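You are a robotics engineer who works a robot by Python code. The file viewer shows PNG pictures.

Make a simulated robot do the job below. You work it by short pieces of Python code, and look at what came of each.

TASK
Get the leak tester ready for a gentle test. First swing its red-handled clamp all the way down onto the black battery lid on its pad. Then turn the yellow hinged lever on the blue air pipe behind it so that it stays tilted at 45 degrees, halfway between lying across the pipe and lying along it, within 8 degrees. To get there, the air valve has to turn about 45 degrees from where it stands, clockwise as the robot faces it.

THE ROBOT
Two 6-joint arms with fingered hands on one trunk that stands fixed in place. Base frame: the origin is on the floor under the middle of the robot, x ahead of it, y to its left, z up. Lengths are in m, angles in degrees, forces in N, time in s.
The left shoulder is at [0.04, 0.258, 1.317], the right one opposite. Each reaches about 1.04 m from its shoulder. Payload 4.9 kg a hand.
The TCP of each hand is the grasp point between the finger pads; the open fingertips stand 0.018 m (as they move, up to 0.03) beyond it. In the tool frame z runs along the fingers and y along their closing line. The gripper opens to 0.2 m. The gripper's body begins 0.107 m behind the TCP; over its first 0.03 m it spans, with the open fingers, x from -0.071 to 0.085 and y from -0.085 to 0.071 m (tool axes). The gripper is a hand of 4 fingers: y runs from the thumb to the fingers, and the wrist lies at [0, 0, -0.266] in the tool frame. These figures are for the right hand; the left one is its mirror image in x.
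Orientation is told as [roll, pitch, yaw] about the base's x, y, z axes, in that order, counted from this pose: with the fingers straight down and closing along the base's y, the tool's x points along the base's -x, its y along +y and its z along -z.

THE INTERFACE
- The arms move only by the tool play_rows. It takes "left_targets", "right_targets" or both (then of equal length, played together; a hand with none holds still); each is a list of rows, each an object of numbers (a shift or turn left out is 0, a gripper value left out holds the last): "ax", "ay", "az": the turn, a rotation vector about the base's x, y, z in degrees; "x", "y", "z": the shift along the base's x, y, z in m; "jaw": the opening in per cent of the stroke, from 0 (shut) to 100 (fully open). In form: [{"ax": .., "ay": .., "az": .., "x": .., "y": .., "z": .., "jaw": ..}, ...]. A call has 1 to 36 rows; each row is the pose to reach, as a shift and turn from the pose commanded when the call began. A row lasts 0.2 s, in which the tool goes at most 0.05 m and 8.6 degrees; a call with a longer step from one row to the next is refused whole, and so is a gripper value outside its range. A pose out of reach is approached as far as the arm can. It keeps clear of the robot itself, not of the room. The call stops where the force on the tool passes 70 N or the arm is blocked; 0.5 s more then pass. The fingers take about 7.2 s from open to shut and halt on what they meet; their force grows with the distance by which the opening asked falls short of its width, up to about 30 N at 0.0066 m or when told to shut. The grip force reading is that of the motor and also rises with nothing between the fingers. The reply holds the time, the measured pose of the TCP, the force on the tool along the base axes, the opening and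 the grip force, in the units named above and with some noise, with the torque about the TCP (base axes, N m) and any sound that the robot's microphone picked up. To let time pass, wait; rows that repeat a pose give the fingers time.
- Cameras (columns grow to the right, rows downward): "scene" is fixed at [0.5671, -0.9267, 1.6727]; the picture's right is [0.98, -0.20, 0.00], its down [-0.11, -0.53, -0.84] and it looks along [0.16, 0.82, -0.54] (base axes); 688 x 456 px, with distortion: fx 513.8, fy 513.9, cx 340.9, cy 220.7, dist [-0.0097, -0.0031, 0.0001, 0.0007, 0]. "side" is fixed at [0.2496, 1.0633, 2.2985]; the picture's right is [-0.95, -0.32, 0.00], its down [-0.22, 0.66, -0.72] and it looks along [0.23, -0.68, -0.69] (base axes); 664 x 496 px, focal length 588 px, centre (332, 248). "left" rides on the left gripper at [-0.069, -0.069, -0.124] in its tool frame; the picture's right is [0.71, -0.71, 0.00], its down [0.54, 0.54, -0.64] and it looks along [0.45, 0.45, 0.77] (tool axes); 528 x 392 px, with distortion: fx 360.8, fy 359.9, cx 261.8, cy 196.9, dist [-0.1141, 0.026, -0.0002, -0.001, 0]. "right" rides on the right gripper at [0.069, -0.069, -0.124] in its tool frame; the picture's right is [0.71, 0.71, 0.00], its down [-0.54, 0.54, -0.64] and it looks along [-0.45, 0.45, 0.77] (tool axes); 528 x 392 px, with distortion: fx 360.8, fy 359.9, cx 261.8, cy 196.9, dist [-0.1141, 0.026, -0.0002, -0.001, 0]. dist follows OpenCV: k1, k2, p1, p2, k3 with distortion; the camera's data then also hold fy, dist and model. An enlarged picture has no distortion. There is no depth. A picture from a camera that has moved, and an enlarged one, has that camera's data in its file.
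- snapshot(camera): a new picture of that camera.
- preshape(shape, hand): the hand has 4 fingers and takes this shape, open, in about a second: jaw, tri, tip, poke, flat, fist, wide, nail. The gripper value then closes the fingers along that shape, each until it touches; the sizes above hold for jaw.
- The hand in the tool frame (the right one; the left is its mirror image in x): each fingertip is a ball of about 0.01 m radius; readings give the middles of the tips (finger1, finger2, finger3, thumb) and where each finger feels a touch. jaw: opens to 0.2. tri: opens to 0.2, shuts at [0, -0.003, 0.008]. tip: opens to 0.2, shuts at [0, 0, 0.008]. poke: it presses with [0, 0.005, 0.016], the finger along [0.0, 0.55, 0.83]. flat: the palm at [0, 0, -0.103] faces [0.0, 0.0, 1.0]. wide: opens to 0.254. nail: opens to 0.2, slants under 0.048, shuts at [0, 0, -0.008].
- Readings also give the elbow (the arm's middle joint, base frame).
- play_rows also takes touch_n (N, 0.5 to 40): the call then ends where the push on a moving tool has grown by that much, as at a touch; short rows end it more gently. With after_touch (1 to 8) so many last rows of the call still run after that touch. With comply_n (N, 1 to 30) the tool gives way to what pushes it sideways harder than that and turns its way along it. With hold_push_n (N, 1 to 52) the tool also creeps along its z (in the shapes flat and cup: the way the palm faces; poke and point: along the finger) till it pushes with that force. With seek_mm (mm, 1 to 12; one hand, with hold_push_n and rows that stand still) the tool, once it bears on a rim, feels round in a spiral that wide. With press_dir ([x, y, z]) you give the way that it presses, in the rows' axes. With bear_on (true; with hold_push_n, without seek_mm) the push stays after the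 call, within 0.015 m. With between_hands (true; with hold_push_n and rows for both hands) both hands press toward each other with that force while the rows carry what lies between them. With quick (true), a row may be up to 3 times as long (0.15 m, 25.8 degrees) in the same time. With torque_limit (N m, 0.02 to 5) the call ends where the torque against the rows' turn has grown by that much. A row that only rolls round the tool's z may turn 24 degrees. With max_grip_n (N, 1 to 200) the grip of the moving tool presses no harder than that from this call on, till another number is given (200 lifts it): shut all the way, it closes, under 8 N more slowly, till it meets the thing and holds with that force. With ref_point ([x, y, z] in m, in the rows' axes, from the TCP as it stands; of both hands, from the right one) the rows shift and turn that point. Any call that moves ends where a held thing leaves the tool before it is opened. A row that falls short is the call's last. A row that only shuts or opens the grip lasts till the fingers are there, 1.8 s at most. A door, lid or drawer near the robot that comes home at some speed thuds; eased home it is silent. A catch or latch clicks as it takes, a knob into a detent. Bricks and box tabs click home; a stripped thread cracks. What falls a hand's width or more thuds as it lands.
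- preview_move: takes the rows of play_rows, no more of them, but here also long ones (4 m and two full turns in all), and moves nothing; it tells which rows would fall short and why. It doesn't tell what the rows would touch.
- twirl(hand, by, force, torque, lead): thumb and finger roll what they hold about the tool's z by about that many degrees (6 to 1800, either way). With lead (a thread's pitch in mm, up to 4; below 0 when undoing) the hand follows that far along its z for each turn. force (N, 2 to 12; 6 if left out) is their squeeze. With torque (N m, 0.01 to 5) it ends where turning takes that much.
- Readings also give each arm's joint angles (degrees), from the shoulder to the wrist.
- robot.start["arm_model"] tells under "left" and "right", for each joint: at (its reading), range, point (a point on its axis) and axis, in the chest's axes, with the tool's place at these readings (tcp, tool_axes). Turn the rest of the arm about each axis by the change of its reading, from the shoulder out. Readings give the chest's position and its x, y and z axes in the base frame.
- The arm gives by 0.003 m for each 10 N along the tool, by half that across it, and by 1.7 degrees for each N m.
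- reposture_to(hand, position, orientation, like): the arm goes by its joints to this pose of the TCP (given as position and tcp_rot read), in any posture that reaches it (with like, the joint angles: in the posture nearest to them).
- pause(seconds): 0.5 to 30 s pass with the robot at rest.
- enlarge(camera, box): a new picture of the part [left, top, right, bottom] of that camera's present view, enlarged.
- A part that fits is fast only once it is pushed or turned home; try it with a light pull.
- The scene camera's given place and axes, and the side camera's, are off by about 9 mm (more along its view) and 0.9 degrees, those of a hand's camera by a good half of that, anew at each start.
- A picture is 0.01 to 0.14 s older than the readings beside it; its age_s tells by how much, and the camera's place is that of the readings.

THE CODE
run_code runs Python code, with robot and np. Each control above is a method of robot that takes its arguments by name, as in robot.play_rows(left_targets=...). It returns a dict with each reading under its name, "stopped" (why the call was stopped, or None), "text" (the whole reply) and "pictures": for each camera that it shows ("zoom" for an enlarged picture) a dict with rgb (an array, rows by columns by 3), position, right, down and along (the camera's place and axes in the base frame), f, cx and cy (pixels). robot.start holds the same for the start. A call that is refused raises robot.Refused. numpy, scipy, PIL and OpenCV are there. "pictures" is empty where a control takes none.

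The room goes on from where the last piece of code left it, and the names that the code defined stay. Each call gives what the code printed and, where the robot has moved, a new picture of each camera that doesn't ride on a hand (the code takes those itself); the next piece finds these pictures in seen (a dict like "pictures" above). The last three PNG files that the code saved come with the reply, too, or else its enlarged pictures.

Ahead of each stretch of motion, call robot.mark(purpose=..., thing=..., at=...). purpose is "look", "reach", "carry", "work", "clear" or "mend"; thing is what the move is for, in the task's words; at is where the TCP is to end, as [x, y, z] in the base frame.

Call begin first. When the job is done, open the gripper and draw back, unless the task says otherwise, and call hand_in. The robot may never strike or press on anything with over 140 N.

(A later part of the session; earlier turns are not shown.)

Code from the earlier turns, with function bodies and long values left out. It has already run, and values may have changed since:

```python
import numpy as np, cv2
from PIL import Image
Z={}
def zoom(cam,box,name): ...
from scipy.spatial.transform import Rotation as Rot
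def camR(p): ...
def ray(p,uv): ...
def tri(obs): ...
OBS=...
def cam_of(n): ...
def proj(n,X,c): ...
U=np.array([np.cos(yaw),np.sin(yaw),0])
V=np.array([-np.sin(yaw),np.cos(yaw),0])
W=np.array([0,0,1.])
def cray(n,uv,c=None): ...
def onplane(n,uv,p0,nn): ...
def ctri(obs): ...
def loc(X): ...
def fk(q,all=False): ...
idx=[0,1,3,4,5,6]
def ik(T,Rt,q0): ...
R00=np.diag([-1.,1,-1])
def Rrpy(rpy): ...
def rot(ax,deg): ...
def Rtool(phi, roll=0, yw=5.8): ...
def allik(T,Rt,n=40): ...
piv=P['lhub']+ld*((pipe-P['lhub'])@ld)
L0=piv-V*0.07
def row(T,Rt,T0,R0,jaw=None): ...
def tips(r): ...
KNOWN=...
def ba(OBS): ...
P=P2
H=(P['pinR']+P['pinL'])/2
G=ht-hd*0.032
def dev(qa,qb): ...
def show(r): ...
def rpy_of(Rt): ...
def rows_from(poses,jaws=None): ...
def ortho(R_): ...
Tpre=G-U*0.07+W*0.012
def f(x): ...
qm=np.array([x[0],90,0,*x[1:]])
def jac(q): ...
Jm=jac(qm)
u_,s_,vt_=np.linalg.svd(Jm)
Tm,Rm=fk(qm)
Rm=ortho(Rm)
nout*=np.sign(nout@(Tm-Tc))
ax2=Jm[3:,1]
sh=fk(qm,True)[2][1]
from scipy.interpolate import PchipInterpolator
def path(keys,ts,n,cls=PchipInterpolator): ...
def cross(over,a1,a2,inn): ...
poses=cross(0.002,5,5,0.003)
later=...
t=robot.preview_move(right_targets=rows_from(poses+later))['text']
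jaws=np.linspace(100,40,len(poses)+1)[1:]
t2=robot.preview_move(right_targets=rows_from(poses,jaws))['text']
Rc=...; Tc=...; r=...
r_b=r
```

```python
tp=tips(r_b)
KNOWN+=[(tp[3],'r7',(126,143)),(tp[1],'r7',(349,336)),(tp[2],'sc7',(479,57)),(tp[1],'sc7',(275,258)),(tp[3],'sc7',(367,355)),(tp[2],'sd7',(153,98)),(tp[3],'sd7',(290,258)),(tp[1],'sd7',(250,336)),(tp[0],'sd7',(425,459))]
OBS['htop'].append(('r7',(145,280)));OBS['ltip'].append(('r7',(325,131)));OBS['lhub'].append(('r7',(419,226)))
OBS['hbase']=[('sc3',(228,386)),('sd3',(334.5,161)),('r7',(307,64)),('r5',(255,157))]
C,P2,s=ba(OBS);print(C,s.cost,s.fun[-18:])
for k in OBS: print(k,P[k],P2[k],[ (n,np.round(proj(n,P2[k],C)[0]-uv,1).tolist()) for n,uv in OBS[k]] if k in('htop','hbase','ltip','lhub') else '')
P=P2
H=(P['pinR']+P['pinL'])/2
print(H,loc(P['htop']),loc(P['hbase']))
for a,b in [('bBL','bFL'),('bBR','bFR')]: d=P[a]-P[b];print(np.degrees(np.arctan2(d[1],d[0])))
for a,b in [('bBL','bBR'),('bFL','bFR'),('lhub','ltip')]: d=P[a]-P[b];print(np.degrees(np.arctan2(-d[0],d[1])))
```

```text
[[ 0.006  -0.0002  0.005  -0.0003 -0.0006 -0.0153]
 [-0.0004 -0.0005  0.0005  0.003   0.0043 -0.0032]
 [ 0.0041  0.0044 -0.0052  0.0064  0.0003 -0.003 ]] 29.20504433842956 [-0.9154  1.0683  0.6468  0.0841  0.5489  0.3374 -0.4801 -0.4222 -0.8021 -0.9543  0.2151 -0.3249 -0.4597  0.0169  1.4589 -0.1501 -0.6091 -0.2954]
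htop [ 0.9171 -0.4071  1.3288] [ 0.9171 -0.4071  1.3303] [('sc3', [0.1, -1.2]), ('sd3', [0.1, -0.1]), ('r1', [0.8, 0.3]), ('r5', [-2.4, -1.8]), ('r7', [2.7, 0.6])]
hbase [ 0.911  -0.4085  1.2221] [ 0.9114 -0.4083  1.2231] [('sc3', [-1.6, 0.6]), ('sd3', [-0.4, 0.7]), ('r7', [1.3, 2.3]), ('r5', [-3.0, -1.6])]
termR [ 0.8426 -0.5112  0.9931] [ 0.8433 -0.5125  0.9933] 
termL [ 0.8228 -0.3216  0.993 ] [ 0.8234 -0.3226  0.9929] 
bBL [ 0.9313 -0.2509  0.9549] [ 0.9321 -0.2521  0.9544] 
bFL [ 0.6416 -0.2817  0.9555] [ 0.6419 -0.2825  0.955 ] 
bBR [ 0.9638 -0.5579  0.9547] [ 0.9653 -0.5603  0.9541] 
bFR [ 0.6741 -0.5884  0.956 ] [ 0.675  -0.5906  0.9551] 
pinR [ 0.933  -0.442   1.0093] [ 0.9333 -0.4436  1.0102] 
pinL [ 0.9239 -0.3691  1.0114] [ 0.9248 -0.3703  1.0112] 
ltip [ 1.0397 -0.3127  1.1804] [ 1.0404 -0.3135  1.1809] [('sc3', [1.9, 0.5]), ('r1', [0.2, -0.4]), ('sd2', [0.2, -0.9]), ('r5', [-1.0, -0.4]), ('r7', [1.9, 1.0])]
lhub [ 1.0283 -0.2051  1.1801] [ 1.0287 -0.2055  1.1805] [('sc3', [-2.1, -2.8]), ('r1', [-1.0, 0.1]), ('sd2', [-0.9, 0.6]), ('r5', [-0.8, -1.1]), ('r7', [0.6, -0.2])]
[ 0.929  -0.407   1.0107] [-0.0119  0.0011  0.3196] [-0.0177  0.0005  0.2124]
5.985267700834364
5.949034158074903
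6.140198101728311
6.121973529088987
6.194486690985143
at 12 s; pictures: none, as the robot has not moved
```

```python
yaw=np.radians(6.0)
U=np.array([np.cos(yaw),np.sin(yaw),0]);V=np.array([-np.sin(yaw),np.cos(yaw),0])
def Rtool(phi,roll=0,yw=6.0): return rot(W,yw)@rot([0,1,0],-(90-phi))@R00@rot(W,roll)
hb=P['hbase'];ht=P['htop'];hd=(ht-hb)/np.linalg.norm(ht-hb);G=ht-hd*0.032
TIP=np.array([0,-0.0008,0.007])
Rg=Rtool(35);Gp=G-U*0.0005;Tg=Gp-Rg@TIP
n=8;ss=np.arange(1,n+1)/n;ss=ss*ss*(3-2*ss)
poses=[(Tc+(Tg-Tc)*s_,Rg) for s_ in ss]+[(Tg,Rg)]
jaws=list(np.linspace(40,19,n+1)[1:])+[0]
robot.mark(purpose='reach',thing='red-handled clamp',at=[float(v) for v in Tg])
r=robot.play_rows(right_targets=rows_from(poses,jaws),max_grip_n=20);show(r)
Tc,Rc=poses[-1]; r_c=r
zoom('right',[150,90,370,260],'r8')
zoom('scene',[460,160,590,290],'sc8')
zoom('side',[245,85,325,165],'sd8')
```

```text
{'stopped': None, 't': 16.1, 'right_position': [0.9097, -0.409, 1.3026], 'right_tcp_rot': [0.0, -55.0, 5.8], 'right_force': [-0.2, -3.9, 0.2], 'right_ft_torque': [-0.01, 0.03, -0.02], 'right_width': 0.0164, 'right_grip_force': 20.4, 'right_shape': 'tip', 'right_fingertips': [[0.1275, 0.0004, 0.0013], [-0.0009, 0.0154, 0.0068], [-0.1315, -0.0005, -0.0024], [0.0, -0.0183, 0.0084]], 'right_touch': [None, [-0.0016, 0.0104, 0.0086], None, [-0.0008, -0.0121, 0.0099]], 'right_joint angles': [67.7, 17.3, 0.0, 63.9, 50.3, -93.9, -73.9], 'right_elbow': [0.3809, -0.3666, 1.2095], "right joints allow a turn about the tool's z of": [240.0, -90.0]}
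r8 (393, 528, 3) {'position': array([ 0.7766, -0.492 ,  1.3156]), 'right': array([-0.4757,  0.6622, -0.579 ]), 'down': array([-0.2691,  0.517 ,  0.8126]), 'along': array([ 0.8374,  0.5424, -0.0677]), 'f': 816.1, 'cx': 267.8, 'cy': 247.5, 'age_s': 0.044}
sc8 (452, 688, 3) {'position': array([ 0.5671, -0.9267,  1.6727]), 'right': array([ 0.9807, -0.1956,  0.    ]), 'down': array([-0.1058, -0.5306, -0.841 ]), 'along': array([ 0.1645,  0.8248, -0.541 ]), 'f': 1784.1, 'cx': -296.2, 'cy': 211.2, 'age_s': 0.079}
sd8 (496, 664, 3) {'position': array([0.2496, 1.0633, 2.2985]), 'right': array([-0.9482, -0.3177,  0.    ]), 'down': array([-0.2207,  0.6588, -0.7192]), 'along': array([ 0.2285, -0.682 , -0.6948]), 'f': 3643.0, 'cx': 623.4, 'cy': 1010.6, 'age_s': 0.096}
at 16 s; pictures: scene, side, r8.png, sc8.png, sd8.png
```

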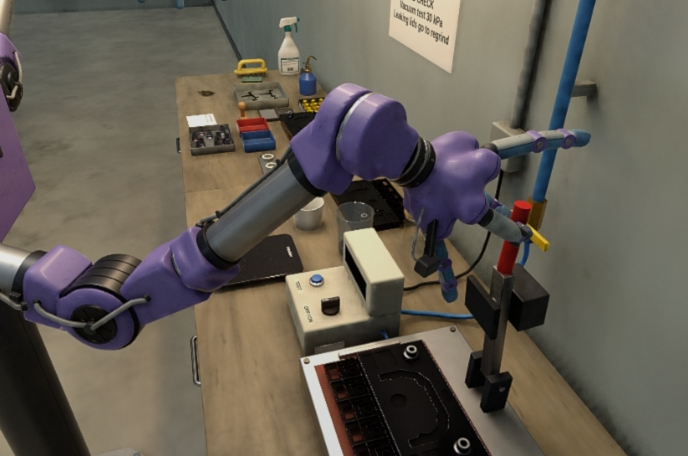

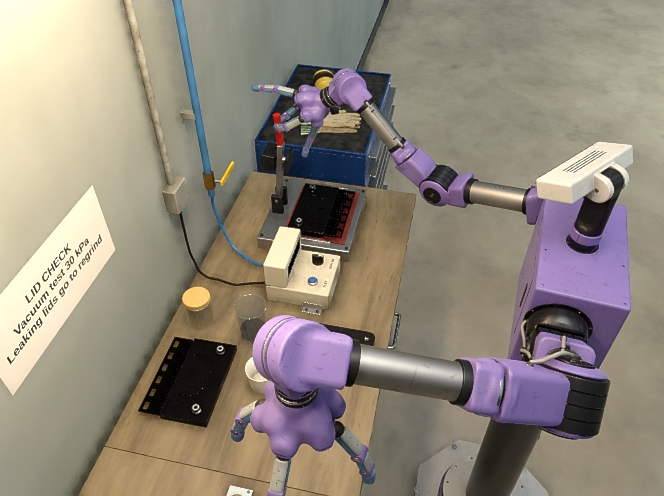

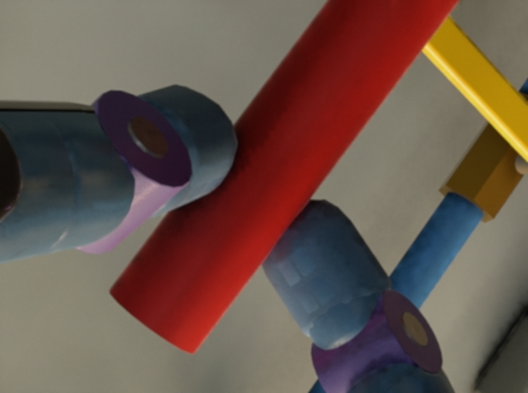

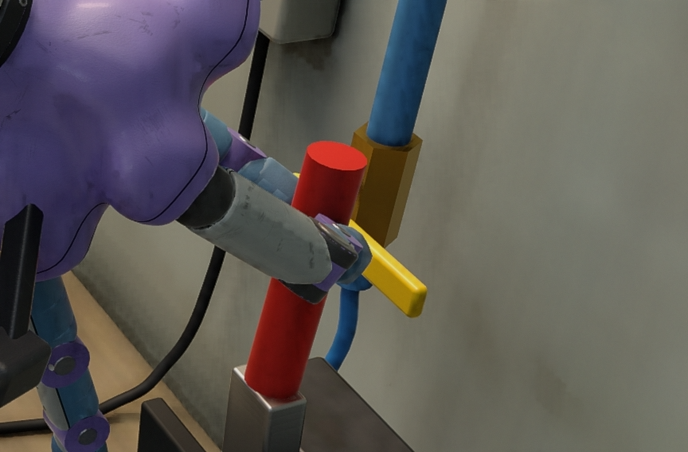

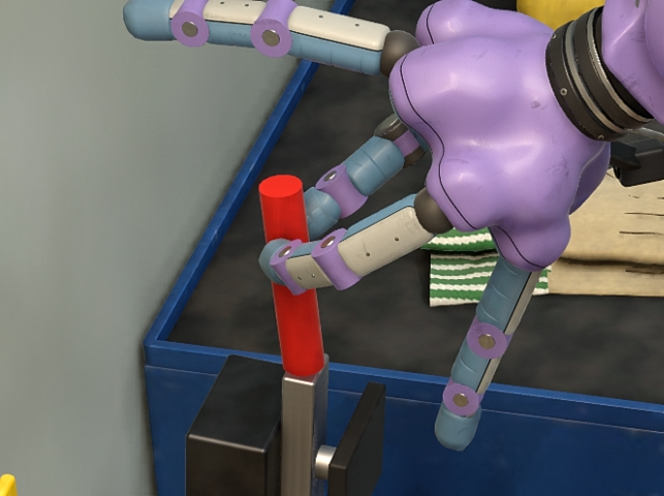

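```python
TIP=np.array([-0.001,-0.0008,0.0085]);Gc=Tg+Rg@TIP
def clamp_pose(th,off=np.zeros(3)):
    R_=Rtool(35+18*min(th,85)/85)
    return H+rot(V,-th)@(Gc-H)-R_@TIP-V*0.0005*min(1,th/10)+off,R_
robot.mark(purpose='work',thing='red-handled clamp',at=[float(v) for v in clamp_pose(85)[0]])
ths=[1,3,6,9.5,13,17,21,25,29,33,36.5,39,40]
poses=[clamp_pose(t) for t in ths]
r=robot.play_rows(right_targets=rows_from(poses));show(r)
Tc,Rc=poses[-1]; r_d=r
zoom('right',[150,90,370,260],'r9')
zoom('scene',[300,200,560,430],'sc9')
zoom('side',[255,100,385,230],'sd9')
```

```text
{'stopped': None, 't': 19.1, 'right_position': [0.7287, -0.4263, 1.2278], 'right_tcp_rot': [-0.1, -46.7, 5.9], 'right_force': [-2.0, -2.9, -1.0], 'right_ft_torque': [0.02, -0.03, -0.02], 'right_width': 0.0165, 'right_grip_force': 20.3, 'right_shape': 'tip', 'right_fingertips': [[0.1295, -0.0004, 0.0007], [0.0012, 0.015, 0.0077], [-0.1148, -0.0004, 0.0065], [0.0002, -0.0167, 0.0073]], 'right_touch': [None, [-0.0014, 0.0088, 0.0065], None, [-0.0021, -0.0111, 0.0077]], 'right_joint angles': [42.2, 35.4, 0.0, 101.6, 78.6, -116.2, -48.3], 'right_elbow': [0.2701, -0.4752, 1.111], "right joints allow a turn about the tool's z of": [220.0, -120.0]}
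r9 (393, 528, 3) {'position': array([ 0.5992, -0.5101,  1.2598]), 'right': array([-0.556 ,  0.6514, -0.5163]), 'down': array([-0.1519,  0.531 ,  0.8337]), 'along': array([ 0.8172,  0.542 , -0.1963]), 'f': 816.1, 'cx': 267.8, 'cy': 247.5, 'age_s': 0.023}
sc9 (452, 688, 3) {'position': array([ 0.5671, -0.9267,  1.6727]), 'right': array([ 0.9807, -0.1956,  0.    ]), 'down': array([-0.1058, -0.5306, -0.841 ]), 'along': array([ 0.1645,  0.8248, -0.541 ]), 'f': 1007.8, 'cx': 168.7, 'cy': 40.5, 'age_s': 0.091}
sd9 (496, 664, 3) {'position': array([0.2496, 1.0633, 2.2985]), 'right': array([-0.9482, -0.3177,  0.    ]), 'down': array([-0.2207,  0.6588, -0.7192]), 'along': array([ 0.2285, -0.682 , -0.6948]), 'f': 2241.8, 'cx': 377.8, 'cy': 564.7, 'age_s': 0.108}
at 19 s; pictures: scene, side, r9.png, sc9.png, sd9.png
```

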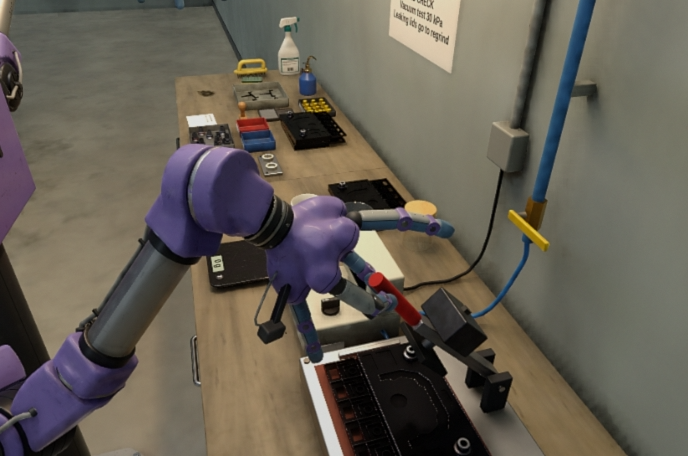

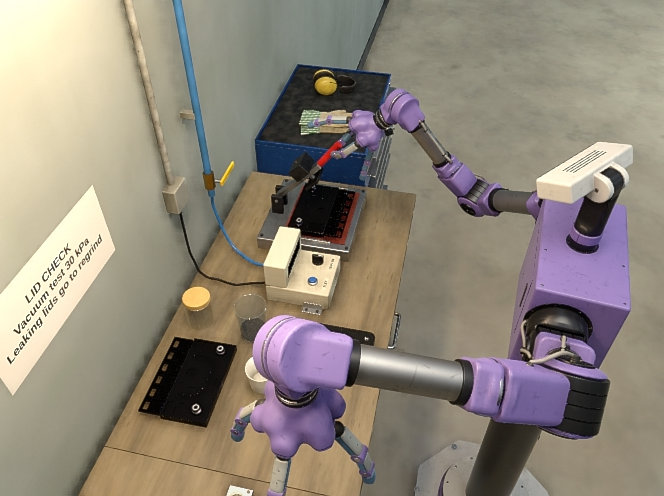

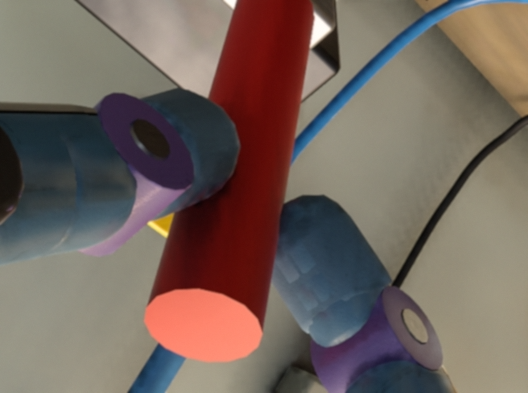

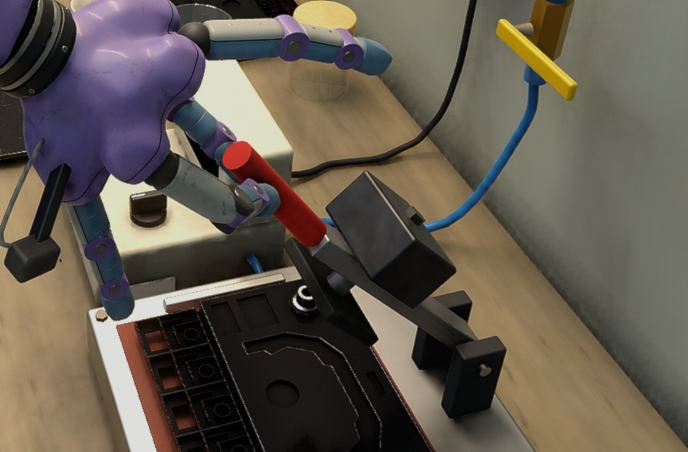

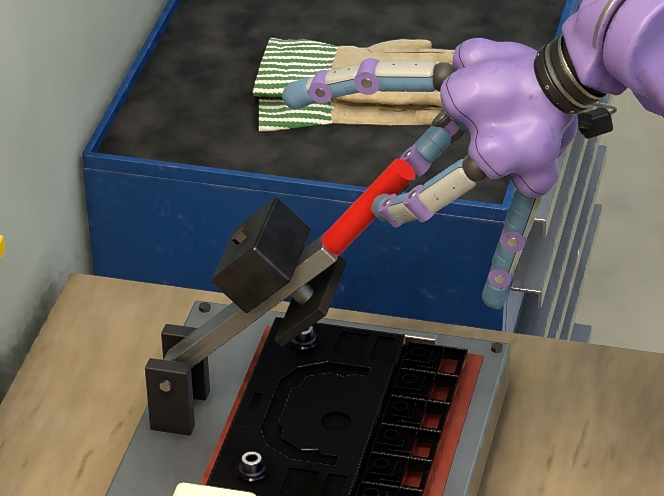

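```python
ths=[41.5,44.5,48,52,56,60,64,68,71.5,74.5,77,79,80]
poses=[clamp_pose(t) for t in ths]
r=robot.play_rows(right_targets=rows_from(poses));show(r)
Tc,Rc=poses[-1]
if r['stopped'] is None and r['right_width']>0.012 and r['right_force'][2]<5:
    ths=np.arange(80.6,88.1,0.6)
    poses=[clamp_pose(t) for t in ths]
    r=robot.play_rows(right_targets=rows_from(poses),touch_n=7);show(r)
    print(r['text'][:300])
r_e=r
X=np.array(r['right_position'])+Rrpy(r['right_tcp_rot'])@TIP
print(loc(X),np.degrees(np.arctan2(-loc(X)[0],loc(X)[2])-np.arctan2(-loc(Gc)[0],loc(Gc)[2])))
p=robot.snapshot(camera='right')['pictures']['right']; Z['r10']=p
Image.fromarray(p['rgb']).save('r10.png')
zoom('scene',[280,300,540,456],'sc10')
zoom('side',[260,150,390,250],'sd10')
```

```text
{'stopped': None, 't': 22.2, 'right_position': [0.6386, -0.4355, 1.0518], 'right_tcp_rot': [-0.2, -38.2, 5.8], 'right_force': [-4.6, -1.6, -1.1], 'right_ft_torque': [0.0, 0.0, -0.04], 'right_width': 0.0164, 'right_grip_force': 19.5, 'right_shape': 'tip', 'right_fingertips': [[0.1295, -0.0004, 0.0007], [0.0012, 0.015, 0.0077], [-0.1148, -0.0004, 0.0065], [-0.0004, -0.0164, 0.0069]], 'right_touch': [None, [-0.0014, 0.0092, 0.005], None, [-0.0012, -0.0095, 0.0052]], 'right_joint angles': [13.1, 51.9, 0.0, 113.1, 78.2, -94.9, -48.3], 'right_elbow': [0.1266, -0.5521, 1.1015], "right joints allow a turn about the tool's z of": [220.0, -120.0]}
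{'stopped': None, 't': 25.3, 'right_position': [0.6371, -0.4357, 1.0116], 'right_tcp_rot': [0.1, -37.0, 5.7], 'right_force': [-2.7, 0.7, -4.7], 'right_ft_torque': [0.04, 0.04, 0.05], 'right_width': 0.0155, 'right_grip_force': 20.2, 'right_shape': 'tip', 'right_fingertips': [[0.1295, -0.0004, 0.0007], [-0.0019, 0.0109, 0.0049], [-0.1148, -0.0004, 0.0065], [-0.0006, -0.0119, 0.0048]], 'right_touch': [None, [-0.005, 0.0064, 0.0014], None, [-0.0029, -0.008, 0.0001]], 'right_joint angles': [10.0, 49.4, 0.0, 111.7, 74.8, -92.2, -51.2], 'right_elbow': [0.1159, -0.5406, 1.0811], "right joints allow a turn about the tool's z of": [220.0, -120.0]}
t: 25.3
left_position: [0.4336, 0.6609, 1.4269]
left_tcp_rot: [0.0, 0.0, 0.1]
left_force: [0.3, 0.3, -0.3]
left_ft_torque: [-0.02, 0.05, 0.03]
left_width: 0.2
left_grip_force: 0.2
left_shape: jaw
left_fingertips: [[-0.11, 0.0007, 0.0082], [0.0001, 0.1102, 0.0072], [0.1095, -0.0002, 0.0076], [-0.0005
[-0.2874  0.0011 -0.0053] 88.60452664600085
sc10 (452, 688, 3) {'position': array([ 0.5671, -0.9267,  1.6727]), 'right': array([ 0.9807, -0.1956,  0.    ]), 'down': array([-0.1058, -0.5306, -0.841 ]), 'along': array([ 0.1645,  0.8248, -0.541 ]), 'f': 1355.6, 'cx': 161.1, 'cy': -175.8, 'age_s': 0.092}
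sd10 (496, 664, 3) {'position': array([0.2496, 1.0633, 2.2985]), 'right': array([-0.9482, -0.3177,  0.    ]), 'down': array([-0.2207,  0.6588, -0.7192]), 'along': array([ 0.2285, -0.682 , -0.6948]), 'f': 2914.4, 'cx': 366.7, 'cy': 486.1, 'age_s': 0.108}
at 25 s; pictures: scene, side, r10.png, sc10.png, sd10.png
```

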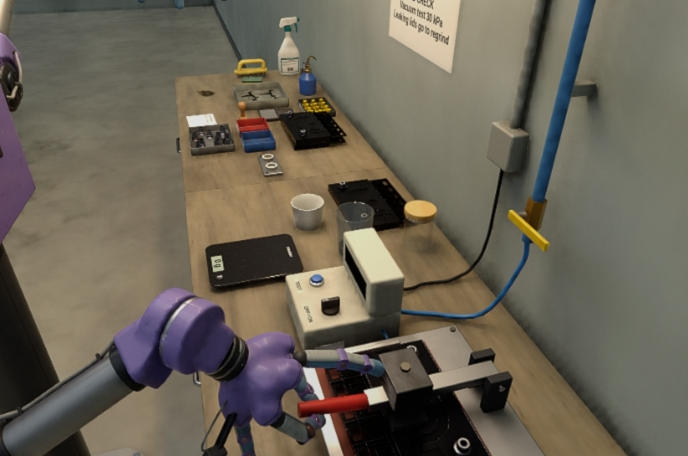

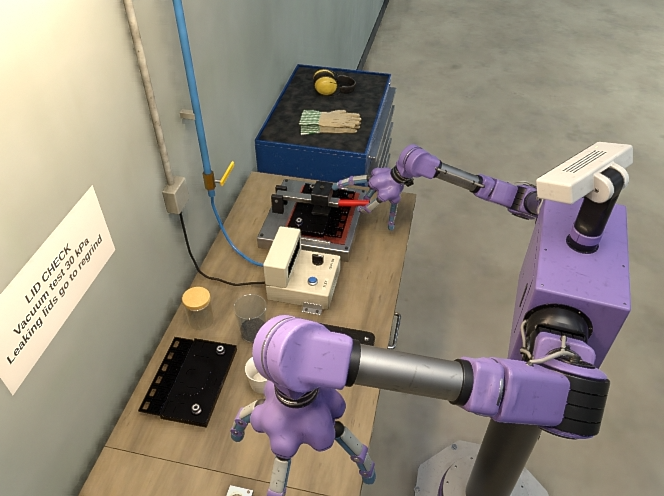

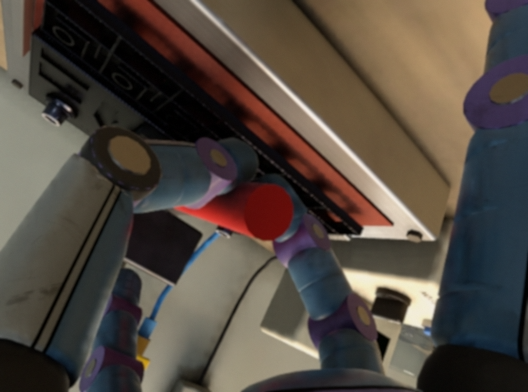

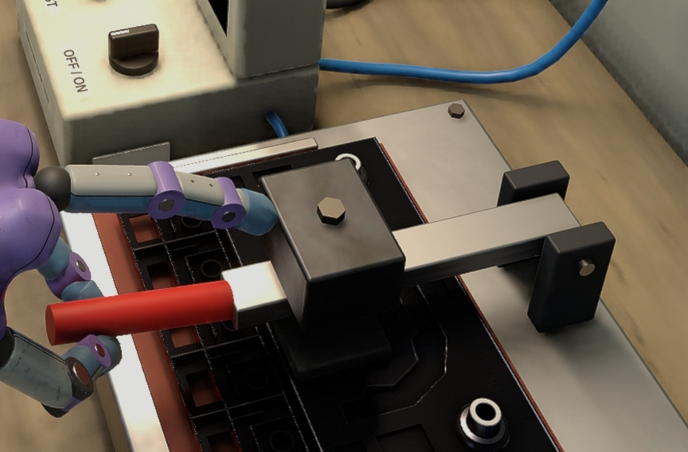

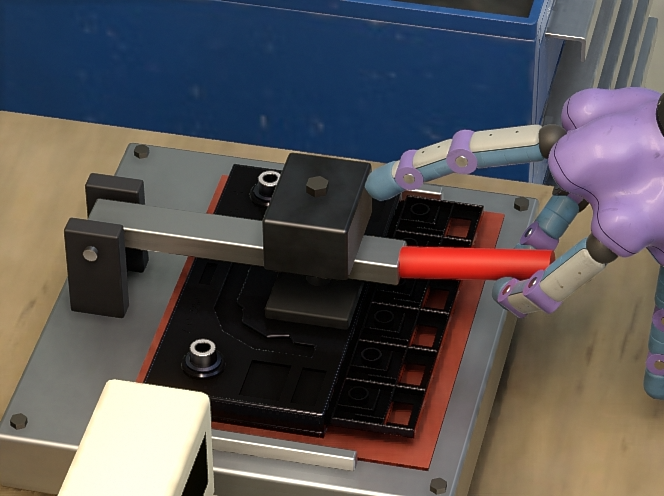

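```python
def ang(X): l=loc(X); return np.degrees(np.arctan2(-l[0],l[2])),np.hypot(l[0],l[2])
print('start top',ang(P['htop']),'base',ang(P['hbase']))
for n,uv in [('sc10',(52,325)),('sd10',(553,264)),('sc10',(231,300)),('sd10',(401,262))]:
    X=onplane(n,uv,H+V*0.0008,V);print(n,loc(X),ang(X))
zoom('right',[190,140,330,260],'r11')
zoom('scene',[365,370,455,450],'sc11')
zoom('side',[295,185,365,235],'sd11')
```

```text
start top (np.float64(2.125802480238358), np.float64(0.3198194450565904)) base (np.float64(4.76092004123341), np.float64(0.21312171959972523))
sc10 [-0.3182  0.0008  0.0167] (np.float64(86.99488381986977), np.float64(0.31863348762743304))
sd10 [-0.3196  0.0008  0.0206] (np.float64(86.30456778763995), np.float64(0.3202736671779866))
sc10 [-0.2121  0.0008 -0.    ] (np.float64(90.00381253942157), np.float64(0.21212190660632668))
sd10 [-0.2138  0.0008  0.0031] (np.float64(89.17814087754779), np.float64(0.21385098106797631))
r11 (393, 528, 3) {'position': array([ 0.5152, -0.5192,  1.0678]), 'right': array([-0.6339,  0.6477, -0.4226]), 'down': array([-0.0079,  0.541 ,  0.841 ]), 'along': array([ 0.7734,  0.5365, -0.3377]), 'f': 1169.1, 'cx': 269.6, 'cy': 186.1, 'age_s': 0.023}
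sc11 (452, 688, 3) {'position': array([ 0.5671, -0.9267,  1.6727]), 'right': array([ 0.9807, -0.1956,  0.    ]), 'down': array([-0.1058, -0.5306, -0.841 ]), 'along': array([ 0.1645,  0.8248, -0.541 ]), 'f': 2891.0, 'cx': -45.2, 'cy': -840.5, 'age_s': 0.092}
sd11 (496, 664, 3) {'position': array([0.2496, 1.0633, 2.2985]), 'right': array([-0.9482, -0.3177,  0.    ]), 'down': array([-0.2207,  0.6588, -0.7192]), 'along': array([ 0.2285, -0.682 , -0.6948]), 'f': 5573.6, 'cx': 351.0, 'cy': 608.5, 'age_s': 0.108}
at 25 s; pictures: r11.png, sc11.png, sd11.png
```

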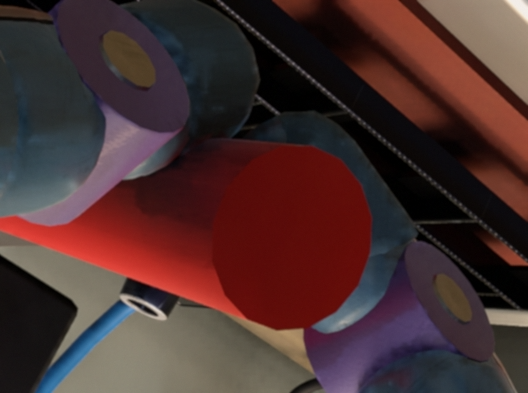

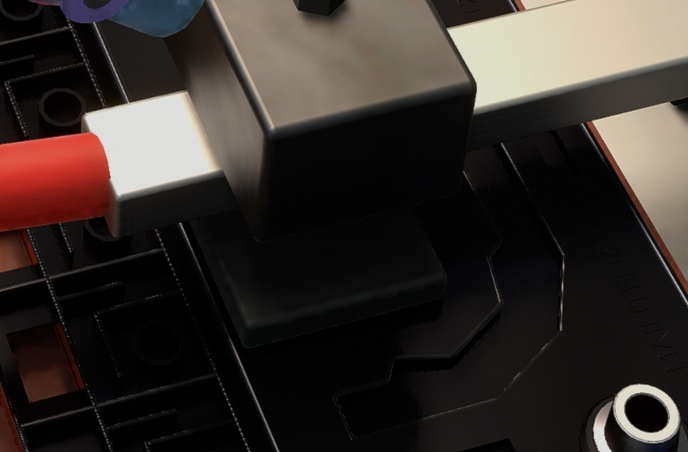

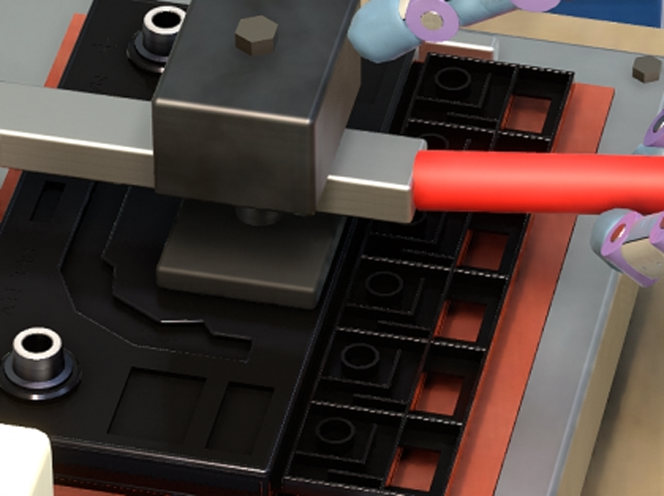

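```python
for w in [0.036,0.038,0.04,0.042]:
    print(w,[onplane('sd11',uv,H+V*w,V)[2].round(4) for uv in [(158,286),(315,308)]],[onplane('sc11',uv,H-V*w,V)[2].round(4) for uv in [(248,347),(444,296)]])
print('lid top',ctri([('sc2',(325,181)),('r2',(453,181))]),ctri([('sd4',(281,73)),('r2',(105,99))]))
Tc,Rc=poses[-1]
robot.mark(purpose='clear',thing='red-handled clamp',at=[float(v) for v in Tc-Rc[:,2]*0.07])
r=robot.play_rows(right_targets=[dict(jaw=26)]);show(r)
zoom('scene',[280,300,540,456],'sc12')
zoom('side',[260,150,390,250],'sd12')
zoom('side',[295,185,365,235],'sd13')
```

```text
0.036 [np.float64(0.9759), np.float64(0.9766)] [np.float64(0.9729), np.float64(0.9723)]
0.038 [np.float64(0.9777), np.float64(0.9783)] [np.float64(0.976), np.float64(0.9755)]
0.04 [np.float64(0.9795), np.float64(0.9801)] [np.float64(0.9792), np.float64(0.9786)]
0.042 [np.float64(0.9812), np.float64(0.9819)] [np.float64(0.9824), np.float64(0.9818)]
lid top [ 0.8566 -0.2871  0.9741] [ 0.8827 -0.5397  0.9759]
{'stopped': None, 't': 27.4, 'right_position': [0.6371, -0.4358, 1.0116], 'right_tcp_rot': [0.1, -37.0, 5.7], 'right_force': [0.4, -0.3, 0.3], 'right_mean force': [-0.22, 0.06, -2.44], 'right_ft_torque': [0.0, 0.0, -0.01], 'right_width': 0.0528, 'right_grip_force': 0.1, 'right_shape': 'tip', 'right_fingertips': [[0.1461, 0.0001, -0.0132], [0.0002, 0.0359, 0.0081], [-0.1444, 0.0001, -0.0104], [-0.0001, -0.0357, 0.0088]], 'right_joint angles': [9.9, 49.4, 0.0, 111.7, 74.5, -91.9, -51.3], 'right_elbow': [0.1134, -0.538, 1.0808], "right joints allow a turn about the tool's z of": [220.0, -120.0]}
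sc12 (452, 688, 3) {'position': array([ 0.5671, -0.9267,  1.6727]), 'right': array([ 0.9807, -0.1956,  0.    ]), 'down': array([-0.1058, -0.5306, -0.841 ]), 'along': array([ 0.1645,  0.8248, -0.541 ]), 'f': 1355.6, 'cx': 161.1, 'cy': -175.8, 'age_s': 0.087}
sd12 (496, 664, 3) {'position': array([0.2496, 1.0633, 2.2985]), 'right': array([-0.9482, -0.3177,  0.    ]), 'down': array([-0.2207,  0.6588, -0.7192]), 'along': array([ 0.2285, -0.682 , -0.6948]), 'f': 2914.4, 'cx': 366.7, 'cy': 486.1, 'age_s': 0.103}
sd13 (496, 664, 3) {'position': array([0.2496, 1.0633, 2.2985]), 'right': array([-0.9482, -0.3177,  0.    ]), 'down': array([-0.2207,  0.6588, -0.7192]), 'along': array([ 0.2285, -0.682 , -0.6948]), 'f': 5573.6, 'cx': 351.0, 'cy': 608.5, 'age_s': 0.103}
at 27 s; pictures: scene, side, sc12.png, sd12.png, sd13.png
```

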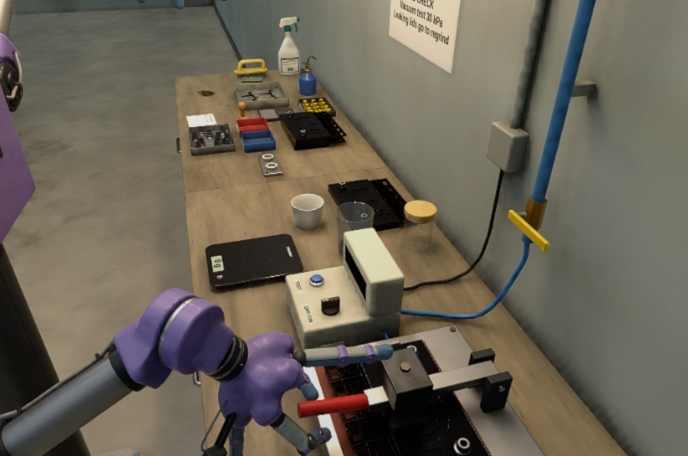

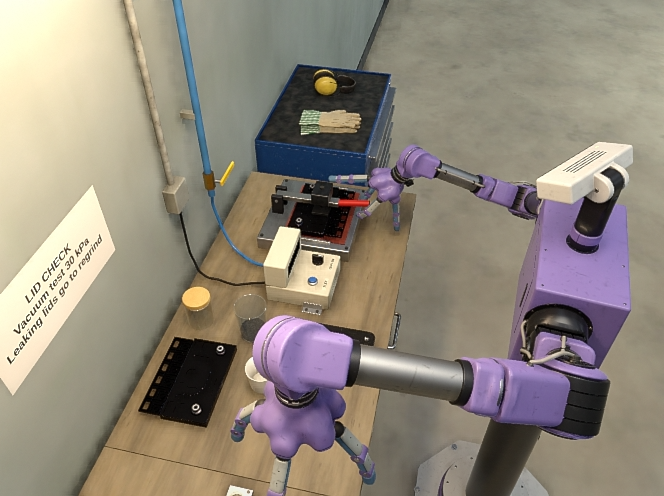

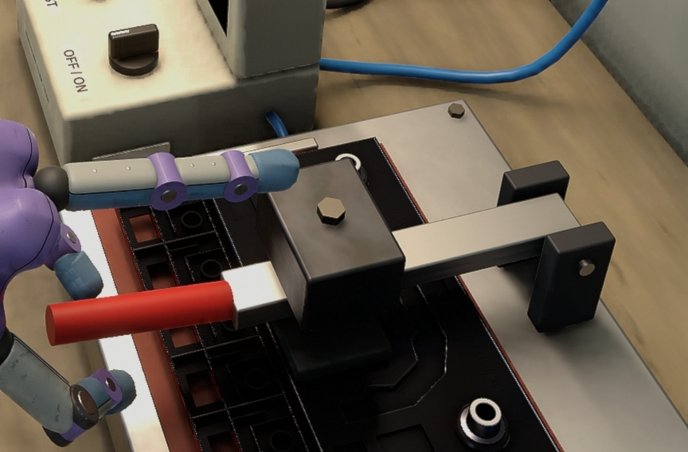

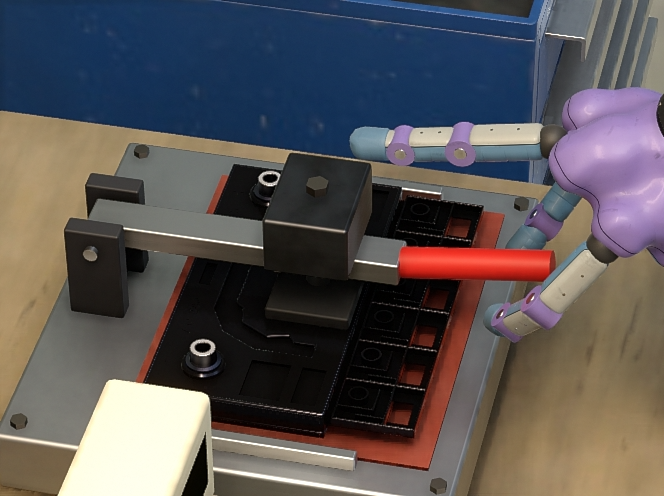

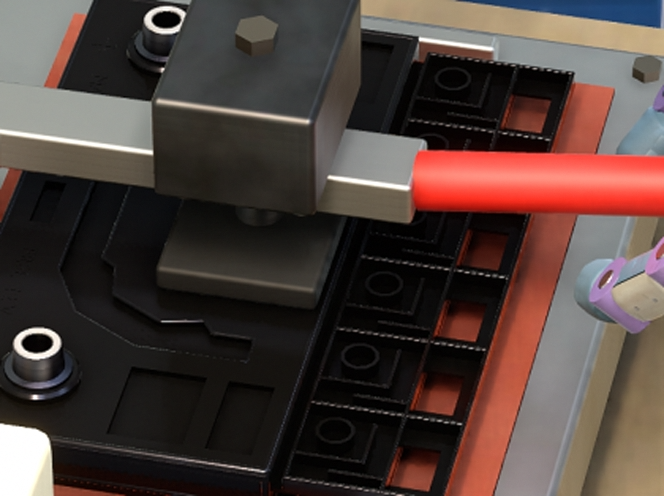

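```python
print('hole',ctri([('sc2',(272,319)),('sd4',(363,212)),('r2',(333,48))]))
print('groove end L',ctri([('sc2',(226,260)),('sd13',(251,337))]))
print('groove end R',ctri([('sc11',(334,398)),('sd4',(409,138))]))
def bright(name,g=0.45):
    im=(255*(Z[name]['rgb']/255.)**g).astype(np.uint8);Image.fromarray(im).save(name+'.png')
zoom('scene',[385,400,445,445],'sc13');bright('sc13')
zoom('side',[303,200,339,226],'sd14');bright('sd14',.6)
zoom('right',[60,70,240,210],'r12');bright('r12')
```

```text
hole [ 0.7756 -0.4117  0.9773]
groove end L [ 0.7554 -0.3597  0.984 ]
groove end R [ 0.7677 -0.4883  0.9848]
sc13 (452, 688, 3) {'position': array([ 0.5671, -0.9267,  1.6727]), 'right': array([ 0.9807, -0.1956,  0.    ]), 'down': array([-0.1058, -0.5306, -0.841 ]), 'along': array([ 0.1645,  0.8248, -0.541 ]), 'f': 5134.2, 'cx': -397.4, 'cy': -1793.4, 'age_s': 0.087}
sd14 (496, 664, 3) {'position': array([0.2496, 1.0633, 2.2985]), 'right': array([-0.9482, -0.3177,  0.    ]), 'down': array([-0.2207,  0.6588, -0.7192]), 'along': array([ 0.2285, -0.682 , -0.6948]), 'f': 9401.2, 'cx': 508.0, 'cy': 808.0, 'age_s': 0.103}
r12 (393, 528, 3) {'position': array([ 0.5149, -0.5191,  1.0675]), 'right': array([-0.632 ,  0.6477, -0.4256]), 'down': array([-0.01  ,  0.5422,  0.8402]), 'along': array([ 0.7749,  0.5353, -0.3361]), 'f': 962.6, 'cx': 575.5, 'cy': 356.2, 'age_s': 0.018}
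at 27 s; pictures: sc13.png, sd14.png, r12.png
```

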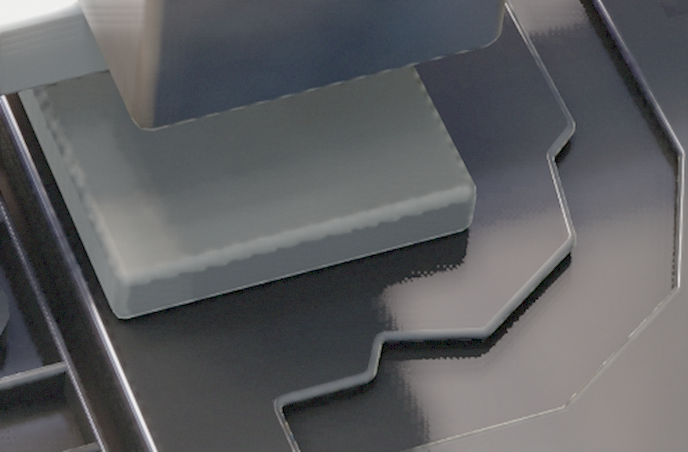

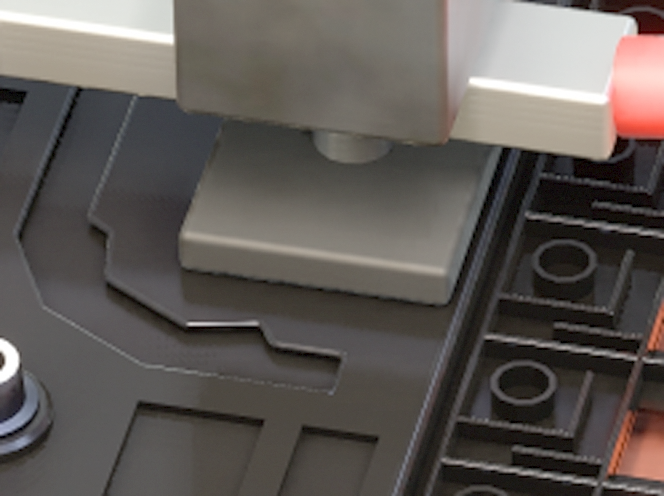

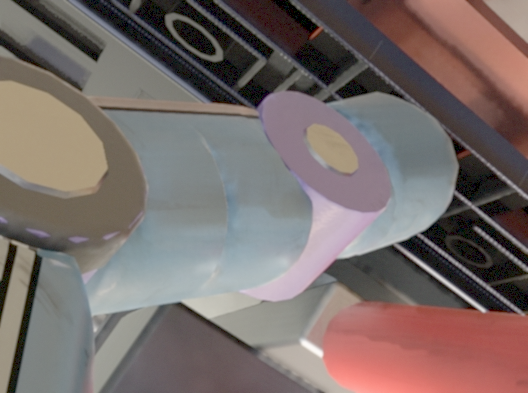

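```python
pipe=(ctri([('sc3',(381,64)),('sd2',(189,222)),('r1',(419,313))])+ctri([('sc3',(331,251)),('sd2',(224,412)),('r1',(419,170))]))/2
lm=(P['ltip']+P['lhub'])/2; piv=lm+V*((pipe-lm)@V); print('piv',piv,'tip r',(P['ltip']-piv)@V,'pipe behind',(pipe-piv)@U)
RL=0.075; L0=piv-V*RL
Rv=rot(W,-7)@Rtool(4,90); TIPV=np.array([0,0,0.008]); Tv=L0-Rv@TIPV
Tvp=Tv-U*0.055+W*0.008
keys=[(Tc,Rc),(Tc-U*0.012+W*0.075,Rtool(51,2)),(np.array([0.74,-0.365,1.215]),rot(W,-3)@Rtool(25,52)),(Tvp,Rv)]
def path2(keys,ts,n):
    Y=np.array([np.concatenate([T,Rot.from_matrix(R_@Rc.T).as_rotvec()]) for T,R_ in keys])
    from scipy.interpolate import CubicHermiteSpline
    D=PchipInterpolator(ts,Y).derivative()(ts);D[0]*=0.4;D[-1]*=0.15
    y=CubicHermiteSpline(ts,Y,D)(np.arange(1,n+1))
    return [(v[:3],Rot.from_rotvec(v[3:]).as_matrix()@Rc) for v in y]
poses=path2(keys,[0,4,13,23],23)
def handpts(T,R_):
    S=[]
    for sx in(1,-1):
        for t in np.linspace(0,1,5): S.append(([sx*(0.06+0.086*t),0,-0.115+0.103*t],0.015))
        S+= [([0,sx*0.036,0.008],.012),([0,sx*0.06,-0.012],.016),([0,sx*0.075,-0.045],.017),([0,sx*0.06,-0.09],.016)]
    S+=[([0,0,-0.135],.08),([0,0,-0.2],.045),([0,0,-0.266],.08),([0.076,-0.076,-0.135],.035)]
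    return [(T+R_@np.array(p),rr) for p,rr in S]
boxes={'display':([-0.145,0.2,-0.11],[-0.065,0.385,0.052]),'tester':([-0.27,0.2,-0.11],[-0.065,0.385,-0.005]),'weight':([-0.19,-0.04,-0.04],[-0.125,0.04,0.06]),'handle':([-0.322,-0.012,-0.012],[-0.21,0.012,0.03]),'hinge':([-0.21,-0.04,-0.06],[0.02,0.04,0.015]),'plate':([-0.29,-0.17,-0.11],[0.035,0.17,-0.057]),'lid':([-0.25,-0.13,-0.11],[-0.055,0.13,-0.03]),'table':([-0.46,-0.3,-0.2],[0.15,1,-0.104]),'pipe':([0.145,0.16,0.1],[0.185,0.2,1]),'jbox':([0.165,0.29,0.16],[0.25,0.39,0.28])}
def clear(T,R_):
    out=[]
    for k,(a,b) in boxes.items():
        out.append((round(min(np.linalg.norm(loc(p)-np.clip(loc(p),a,b))-rr for p,rr in handpts(T,R_)),3),k))
    return [(float(a),b) for a,b in sorted(out)[:2]]
q=np.array(r['right_joint angles']);Tl,Rl=Tc,Rc
ext=[(Tv,Rv)]+[(piv+rot(U,a)@(Tv-piv),rot(U,a)@Rv) for a in(15,30,45)]
for T,R_ in poses+ext:
    q,e=ik(T,R_,q);print(T,q.round(0),round(e,1),round(np.linalg.norm(T-Tl),3),round(np.degrees(Rot.from_matrix(R_@Rl.T).magnitude()),1),clear(T,R_));Tl,Rl=T,R_
print(robot.preview_move(right_targets=rows_from(poses+ext))['text'])
```

```text
piv [ 1.0301 -0.2167  1.1807] tip r -0.09739522950560525 pipe behind 0.04395392846468568
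[ 0.6331 -0.4369  1.0289] [ 10.  52.   0. 113.  77. -92. -50.] 0.0 0.014 0.2 [(0.011, 'handle'), (0.029, 'table')]
[ 0.6292 -0.4373  1.0491] [ 11.  55.   0. 114.  80. -92. -47.] 0.0 0.021 0.6 [(0.011, 'handle'), (0.048, 'table')]
[ 0.6261 -0.4376  1.0713] [ 11.  59.   0. 116.  82. -92. -45.] 0.0 0.022 0.9 [(0.021, 'handle'), (0.069, 'table')]
[ 0.6248 -0.4377  1.0906] [ 12.  61.   0. 116.  84. -91. -43.] 0.0 0.019 1.1 [(0.037, 'handle'), (0.086, 'table')]
[ 0.6271 -0.4359  1.1077] [ 13.  62.   0. 117.  85. -91. -40.] 0.0 0.017 2.4 [(0.051, 'handle'), (0.099, 'weight')]
[ 0.6336 -0.4311  1.126 ] [ 15.  62.   0. 117.  84. -91. -36.] 0.0 0.02 4.6 [(0.066, 'handle'), (0.099, 'weight')]
[ 0.6437 -0.4238  1.1445] [ 17.  60.   0. 118.  83. -91. -31.] 0.0 0.022 6.3 [(0.066, 'handle'), (0.101, 'weight')]
[ 0.6565 -0.4147  1.1625] [ 20.  56.   0. 118.  80. -92. -24.] 0.0 0.024 7.4 [(0.067, 'handle'), (0.102, 'weight')]
[ 0.6716 -0.4045  1.1792] [ 22.  51.   0. 118.  76. -93. -18.] 0.0 0.025 8.1 [(0.083, 'handle'), (0.102, 'weight')]
[ 0.6881 -0.3937  1.1936] [ 24.  46.   0. 118.  70. -93. -12.] 0.0 0.024 8.3 [(0.103, 'weight'), (0.11, 'handle')]
[ 0.7055 -0.3831  1.2049] [ 26.  40.   0. 117.  64. -93.  -7.] 0.0 0.023 7.9 [(0.104, 'weight'), (0.109, 'tester')]
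[ 0.723  -0.3733  1.2123] [ 27.  34.   0. 116.  58. -91.  -4.] 0.0 0.021 7.1 [(0.101, 'weight'), (0.114, 'tester')]
[ 0.74  -0.365  1.215] [ 28.  30.   0. 114.  53. -88.  -2.] 0.0 0.019 5.8 [(0.094, 'weight'), (0.098, 'display')]
[ 0.7596 -0.3572  1.2144] [ 29.  26.   0. 112.  48. -84.  -1.] 0.0 0.021 5.3 [(0.083, 'display'), (0.086, 'weight')]
[ 0.7842 -0.3487  1.2127] [ 30.  22.   0. 108.  43. -79.  -1.] 0.0 0.026 5.6 [(0.076, 'display'), (0.079, 'weight')]
[ 0.8123 -0.34    1.2102] [ 31.  18.   0. 104.  38. -73.  -1.] 0.0 0.03 5.7 [(0.071, 'weight'), (0.08, 'display')]
[ 0.8424 -0.3313  1.207 ] [ 33.  14.   0.  99.  33. -66.  -0.] 0.0 0.031 5.7 [(0.065, 'weight'), (0.087, 'display')]
[ 0.8728 -0.3229  1.2036] [ 35.  11.   0.  93.  28. -58.   1.] 0.0 0.032 5.4 [(0.064, 'weight'), (0.066, 'display')]
[ 0.902  -0.3151  1.2   ] [ 38.   8.   0.  87.  23. -51.   2.] 0.0 0.03 5.0 [(0.045, 'display'), (0.077, 'weight')]
[ 0.9284 -0.3083  1.1965] [ 40.   6.   0.  80.  19. -44.   3.] 0.0 0.027 4.4 [(0.036, 'display'), (0.08, 'weight')]
[ 0.9504 -0.3028  1.1934] [ 43.   5.   0.  74.  16. -38.   5.] 0.0 0.023 3.5 [(0.03, 'display'), (0.078, 'weight')]
[ 0.9666 -0.2989  1.1909] [ 45.   4.   0.  70.  13. -34.   6.] 0.0 0.017 2.5 [(0.027, 'display'), (0.078, 'weight')]
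[ 0.9752 -0.2969  1.1892] [ 46.   4.   0.  67.  12. -31.   7.] 0.0 0.009 1.2 [(0.025, 'display'), (0.079, 'weight')]
[ 1.0299 -0.2912  1.1812] [ 57.   2.   0.  47.   9. -20.   3.] 0.0 0.056 0.0 [(0.036, 'display'), (0.043, 'pipe')]
[ 1.0297 -0.2888  1.162 ] [ 56.   3.   0.  46.  14. -21.  13.] 0.0 0.019 15.0 [(0.04, 'pipe'), (0.041, 'display')]
[ 1.0289 -0.2816  1.1441] [ 56.   3.   0.  44.  20. -21.  22.] 0.0 0.019 15.0 [(0.027, 'pipe'), (0.05, 'display')]
[ 1.0277 -0.27    1.1287] [ 56.   3.   0.  43.  26. -21.  31.] 0.0 0.019 15.0 [(0.018, 'pipe'), (0.03, 'hinge')]
every row is in reach
right fingertips at the last pose, as now bent (base frame): [[1.022, -0.167, 1.233], [1.041, -0.294, 1.153], [1.01, -0.373, 1.029], [1.03, -0.244, 1.102]]
at 27 s; pictures: scene, side
```

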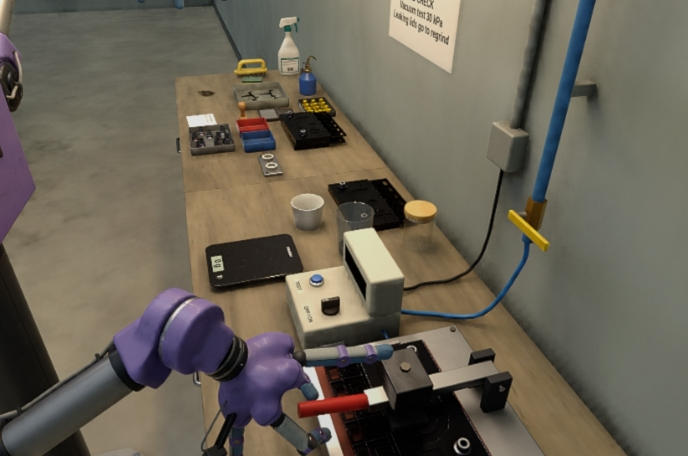

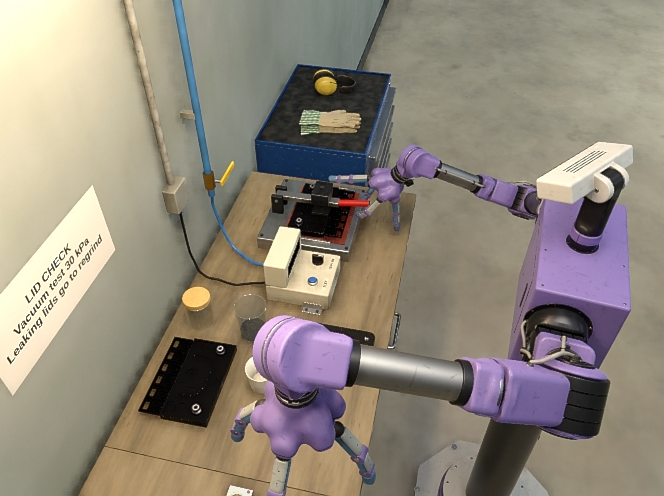

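```python
RL=0.070; L0=piv-V*RL
Rv=rot(W,-3)@Rtool(6,90); Tv=L0-Rv@TIPV
Tvp=Tv-U*0.055+W*0.008
keys=[(Tc,Rc),(Tc-U*0.012+W*0.075,Rtool(51,2)),(np.array([0.75,-0.365,1.215]),rot(W,-1.5)@Rtool(26,50)),(Tvp,Rv)]
poses=path2(keys,[0,4,13,23],23)
ext=[(Tv,Rv)]+[(piv+rot(U,a)@(Tv-piv),rot(U,a)@Rv) for a in(15,30,45)]
print([clear(T,R_)[0] for T,R_ in poses+ext])
t=robot.preview_move(right_targets=rows_from(poses+ext))['text'];print(t)
assert t.startswith('every')
jaws=[26]*10+list(np.linspace(26,22,13))
robot.mark(purpose='reach',thing='yellow lever on the blue air pipe',at=[float(v) for v in Tv])
r=robot.play_rows(right_targets=rows_from(poses,jaws));show(r)
Tc,Rc=poses[-1];r_f=r
zoom('right',[110,70,410,320],'r13')
zoom('scene',[440,170,590,320],'sc14')
zoom('side',[185,130,305,240],'sd15')
```

```text
[(0.011, 'handle'), (0.011, 'handle'), (0.021, 'handle'), (0.037, 'handle'), (0.051, 'handle'), (0.066, 'handle'), (0.064, 'handle'), (0.063, 'handle'), (0.078, 'handle'), (0.1, 'weight'), (0.102, 'weight'), (0.099, 'weight'), (0.093, 'weight'), (0.08, 'display'), (0.073, 'display'), (0.073, 'weight'), (0.067, 'weight'), (0.067, 'weight'), (0.052, 'display'), (0.042, 'display'), (0.036, 'display'), (0.033, 'display'), (0.031, 'display'), (0.035, 'display'), (0.037, 'pipe'), (0.025, 'pipe'), (0.017, 'pipe')]
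every row is in reach
right fingertips at the last pose, as now bent (base frame): [[1.011, -0.165, 1.237], [1.042, -0.291, 1.156], [1.02, -0.37, 1.032], [1.029, -0.241, 1.106]]
{'stopped': None, 't': 32.5, 'right_position': [0.974, -0.2919, 1.1897], 'right_tcp_rot': [84.0, 0.0, -87.1], 'right_force': [-0.8, 0.2, 0.0], 'right_ft_torque': [0.03, -0.01, 0.03], 'right_width': 0.0431, 'right_grip_force': 0.0, 'right_shape': 'tip', 'right_fingertips': [[0.1461, 0.0001, -0.0132], [0.0002, 0.0317, 0.0077], [-0.1458, -0.0003, -0.0133], [-0.0002, -0.0321, 0.008]], 'right_joint angles': [46.8, 4.9, 0.0, 67.0, 22.8, -35.0, -0.4], 'right_elbow': [0.334, -0.292, 1.0866], "right joints allow a turn about the tool's z of": [170.0, -170.0]}
r13 (393, 528, 3) {'position': array([ 0.8407, -0.2308,  1.1336]), 'right': array([0.0351, 0.7108, 0.7025]), 'down': array([-0.5544, -0.5711,  0.6055]), 'along': array([ 0.8315, -0.4107,  0.374 ]), 'f': 546.4, 'cx': 266.4, 'cy': 199.3, 'age_s': 0.038}
sc14 (452, 688, 3) {'position': array([ 0.5671, -0.9267,  1.6727]), 'right': array([ 0.9807, -0.1956,  0.    ]), 'down': array([-0.1058, -0.5306, -0.841 ]), 'along': array([ 0.1645,  0.8248, -0.541 ]), 'f': 1546.2, 'cx': -180.7, 'cy': 152.8, 'age_s': 0.073}
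sd15 (496, 664, 3) {'position': array([0.2496, 1.0633, 2.2985]), 'right': array([-0.9482, -0.3177,  0.    ]), 'down': array([-0.2207,  0.6588, -0.7192]), 'along': array([ 0.2285, -0.682 , -0.6948]), 'f': 2649.4, 'cx': 724.3, 'cy': 532.1, 'age_s': 0.09}
at 32 s; pictures: scene, side, r13.png, sc14.png, sd15.png
```

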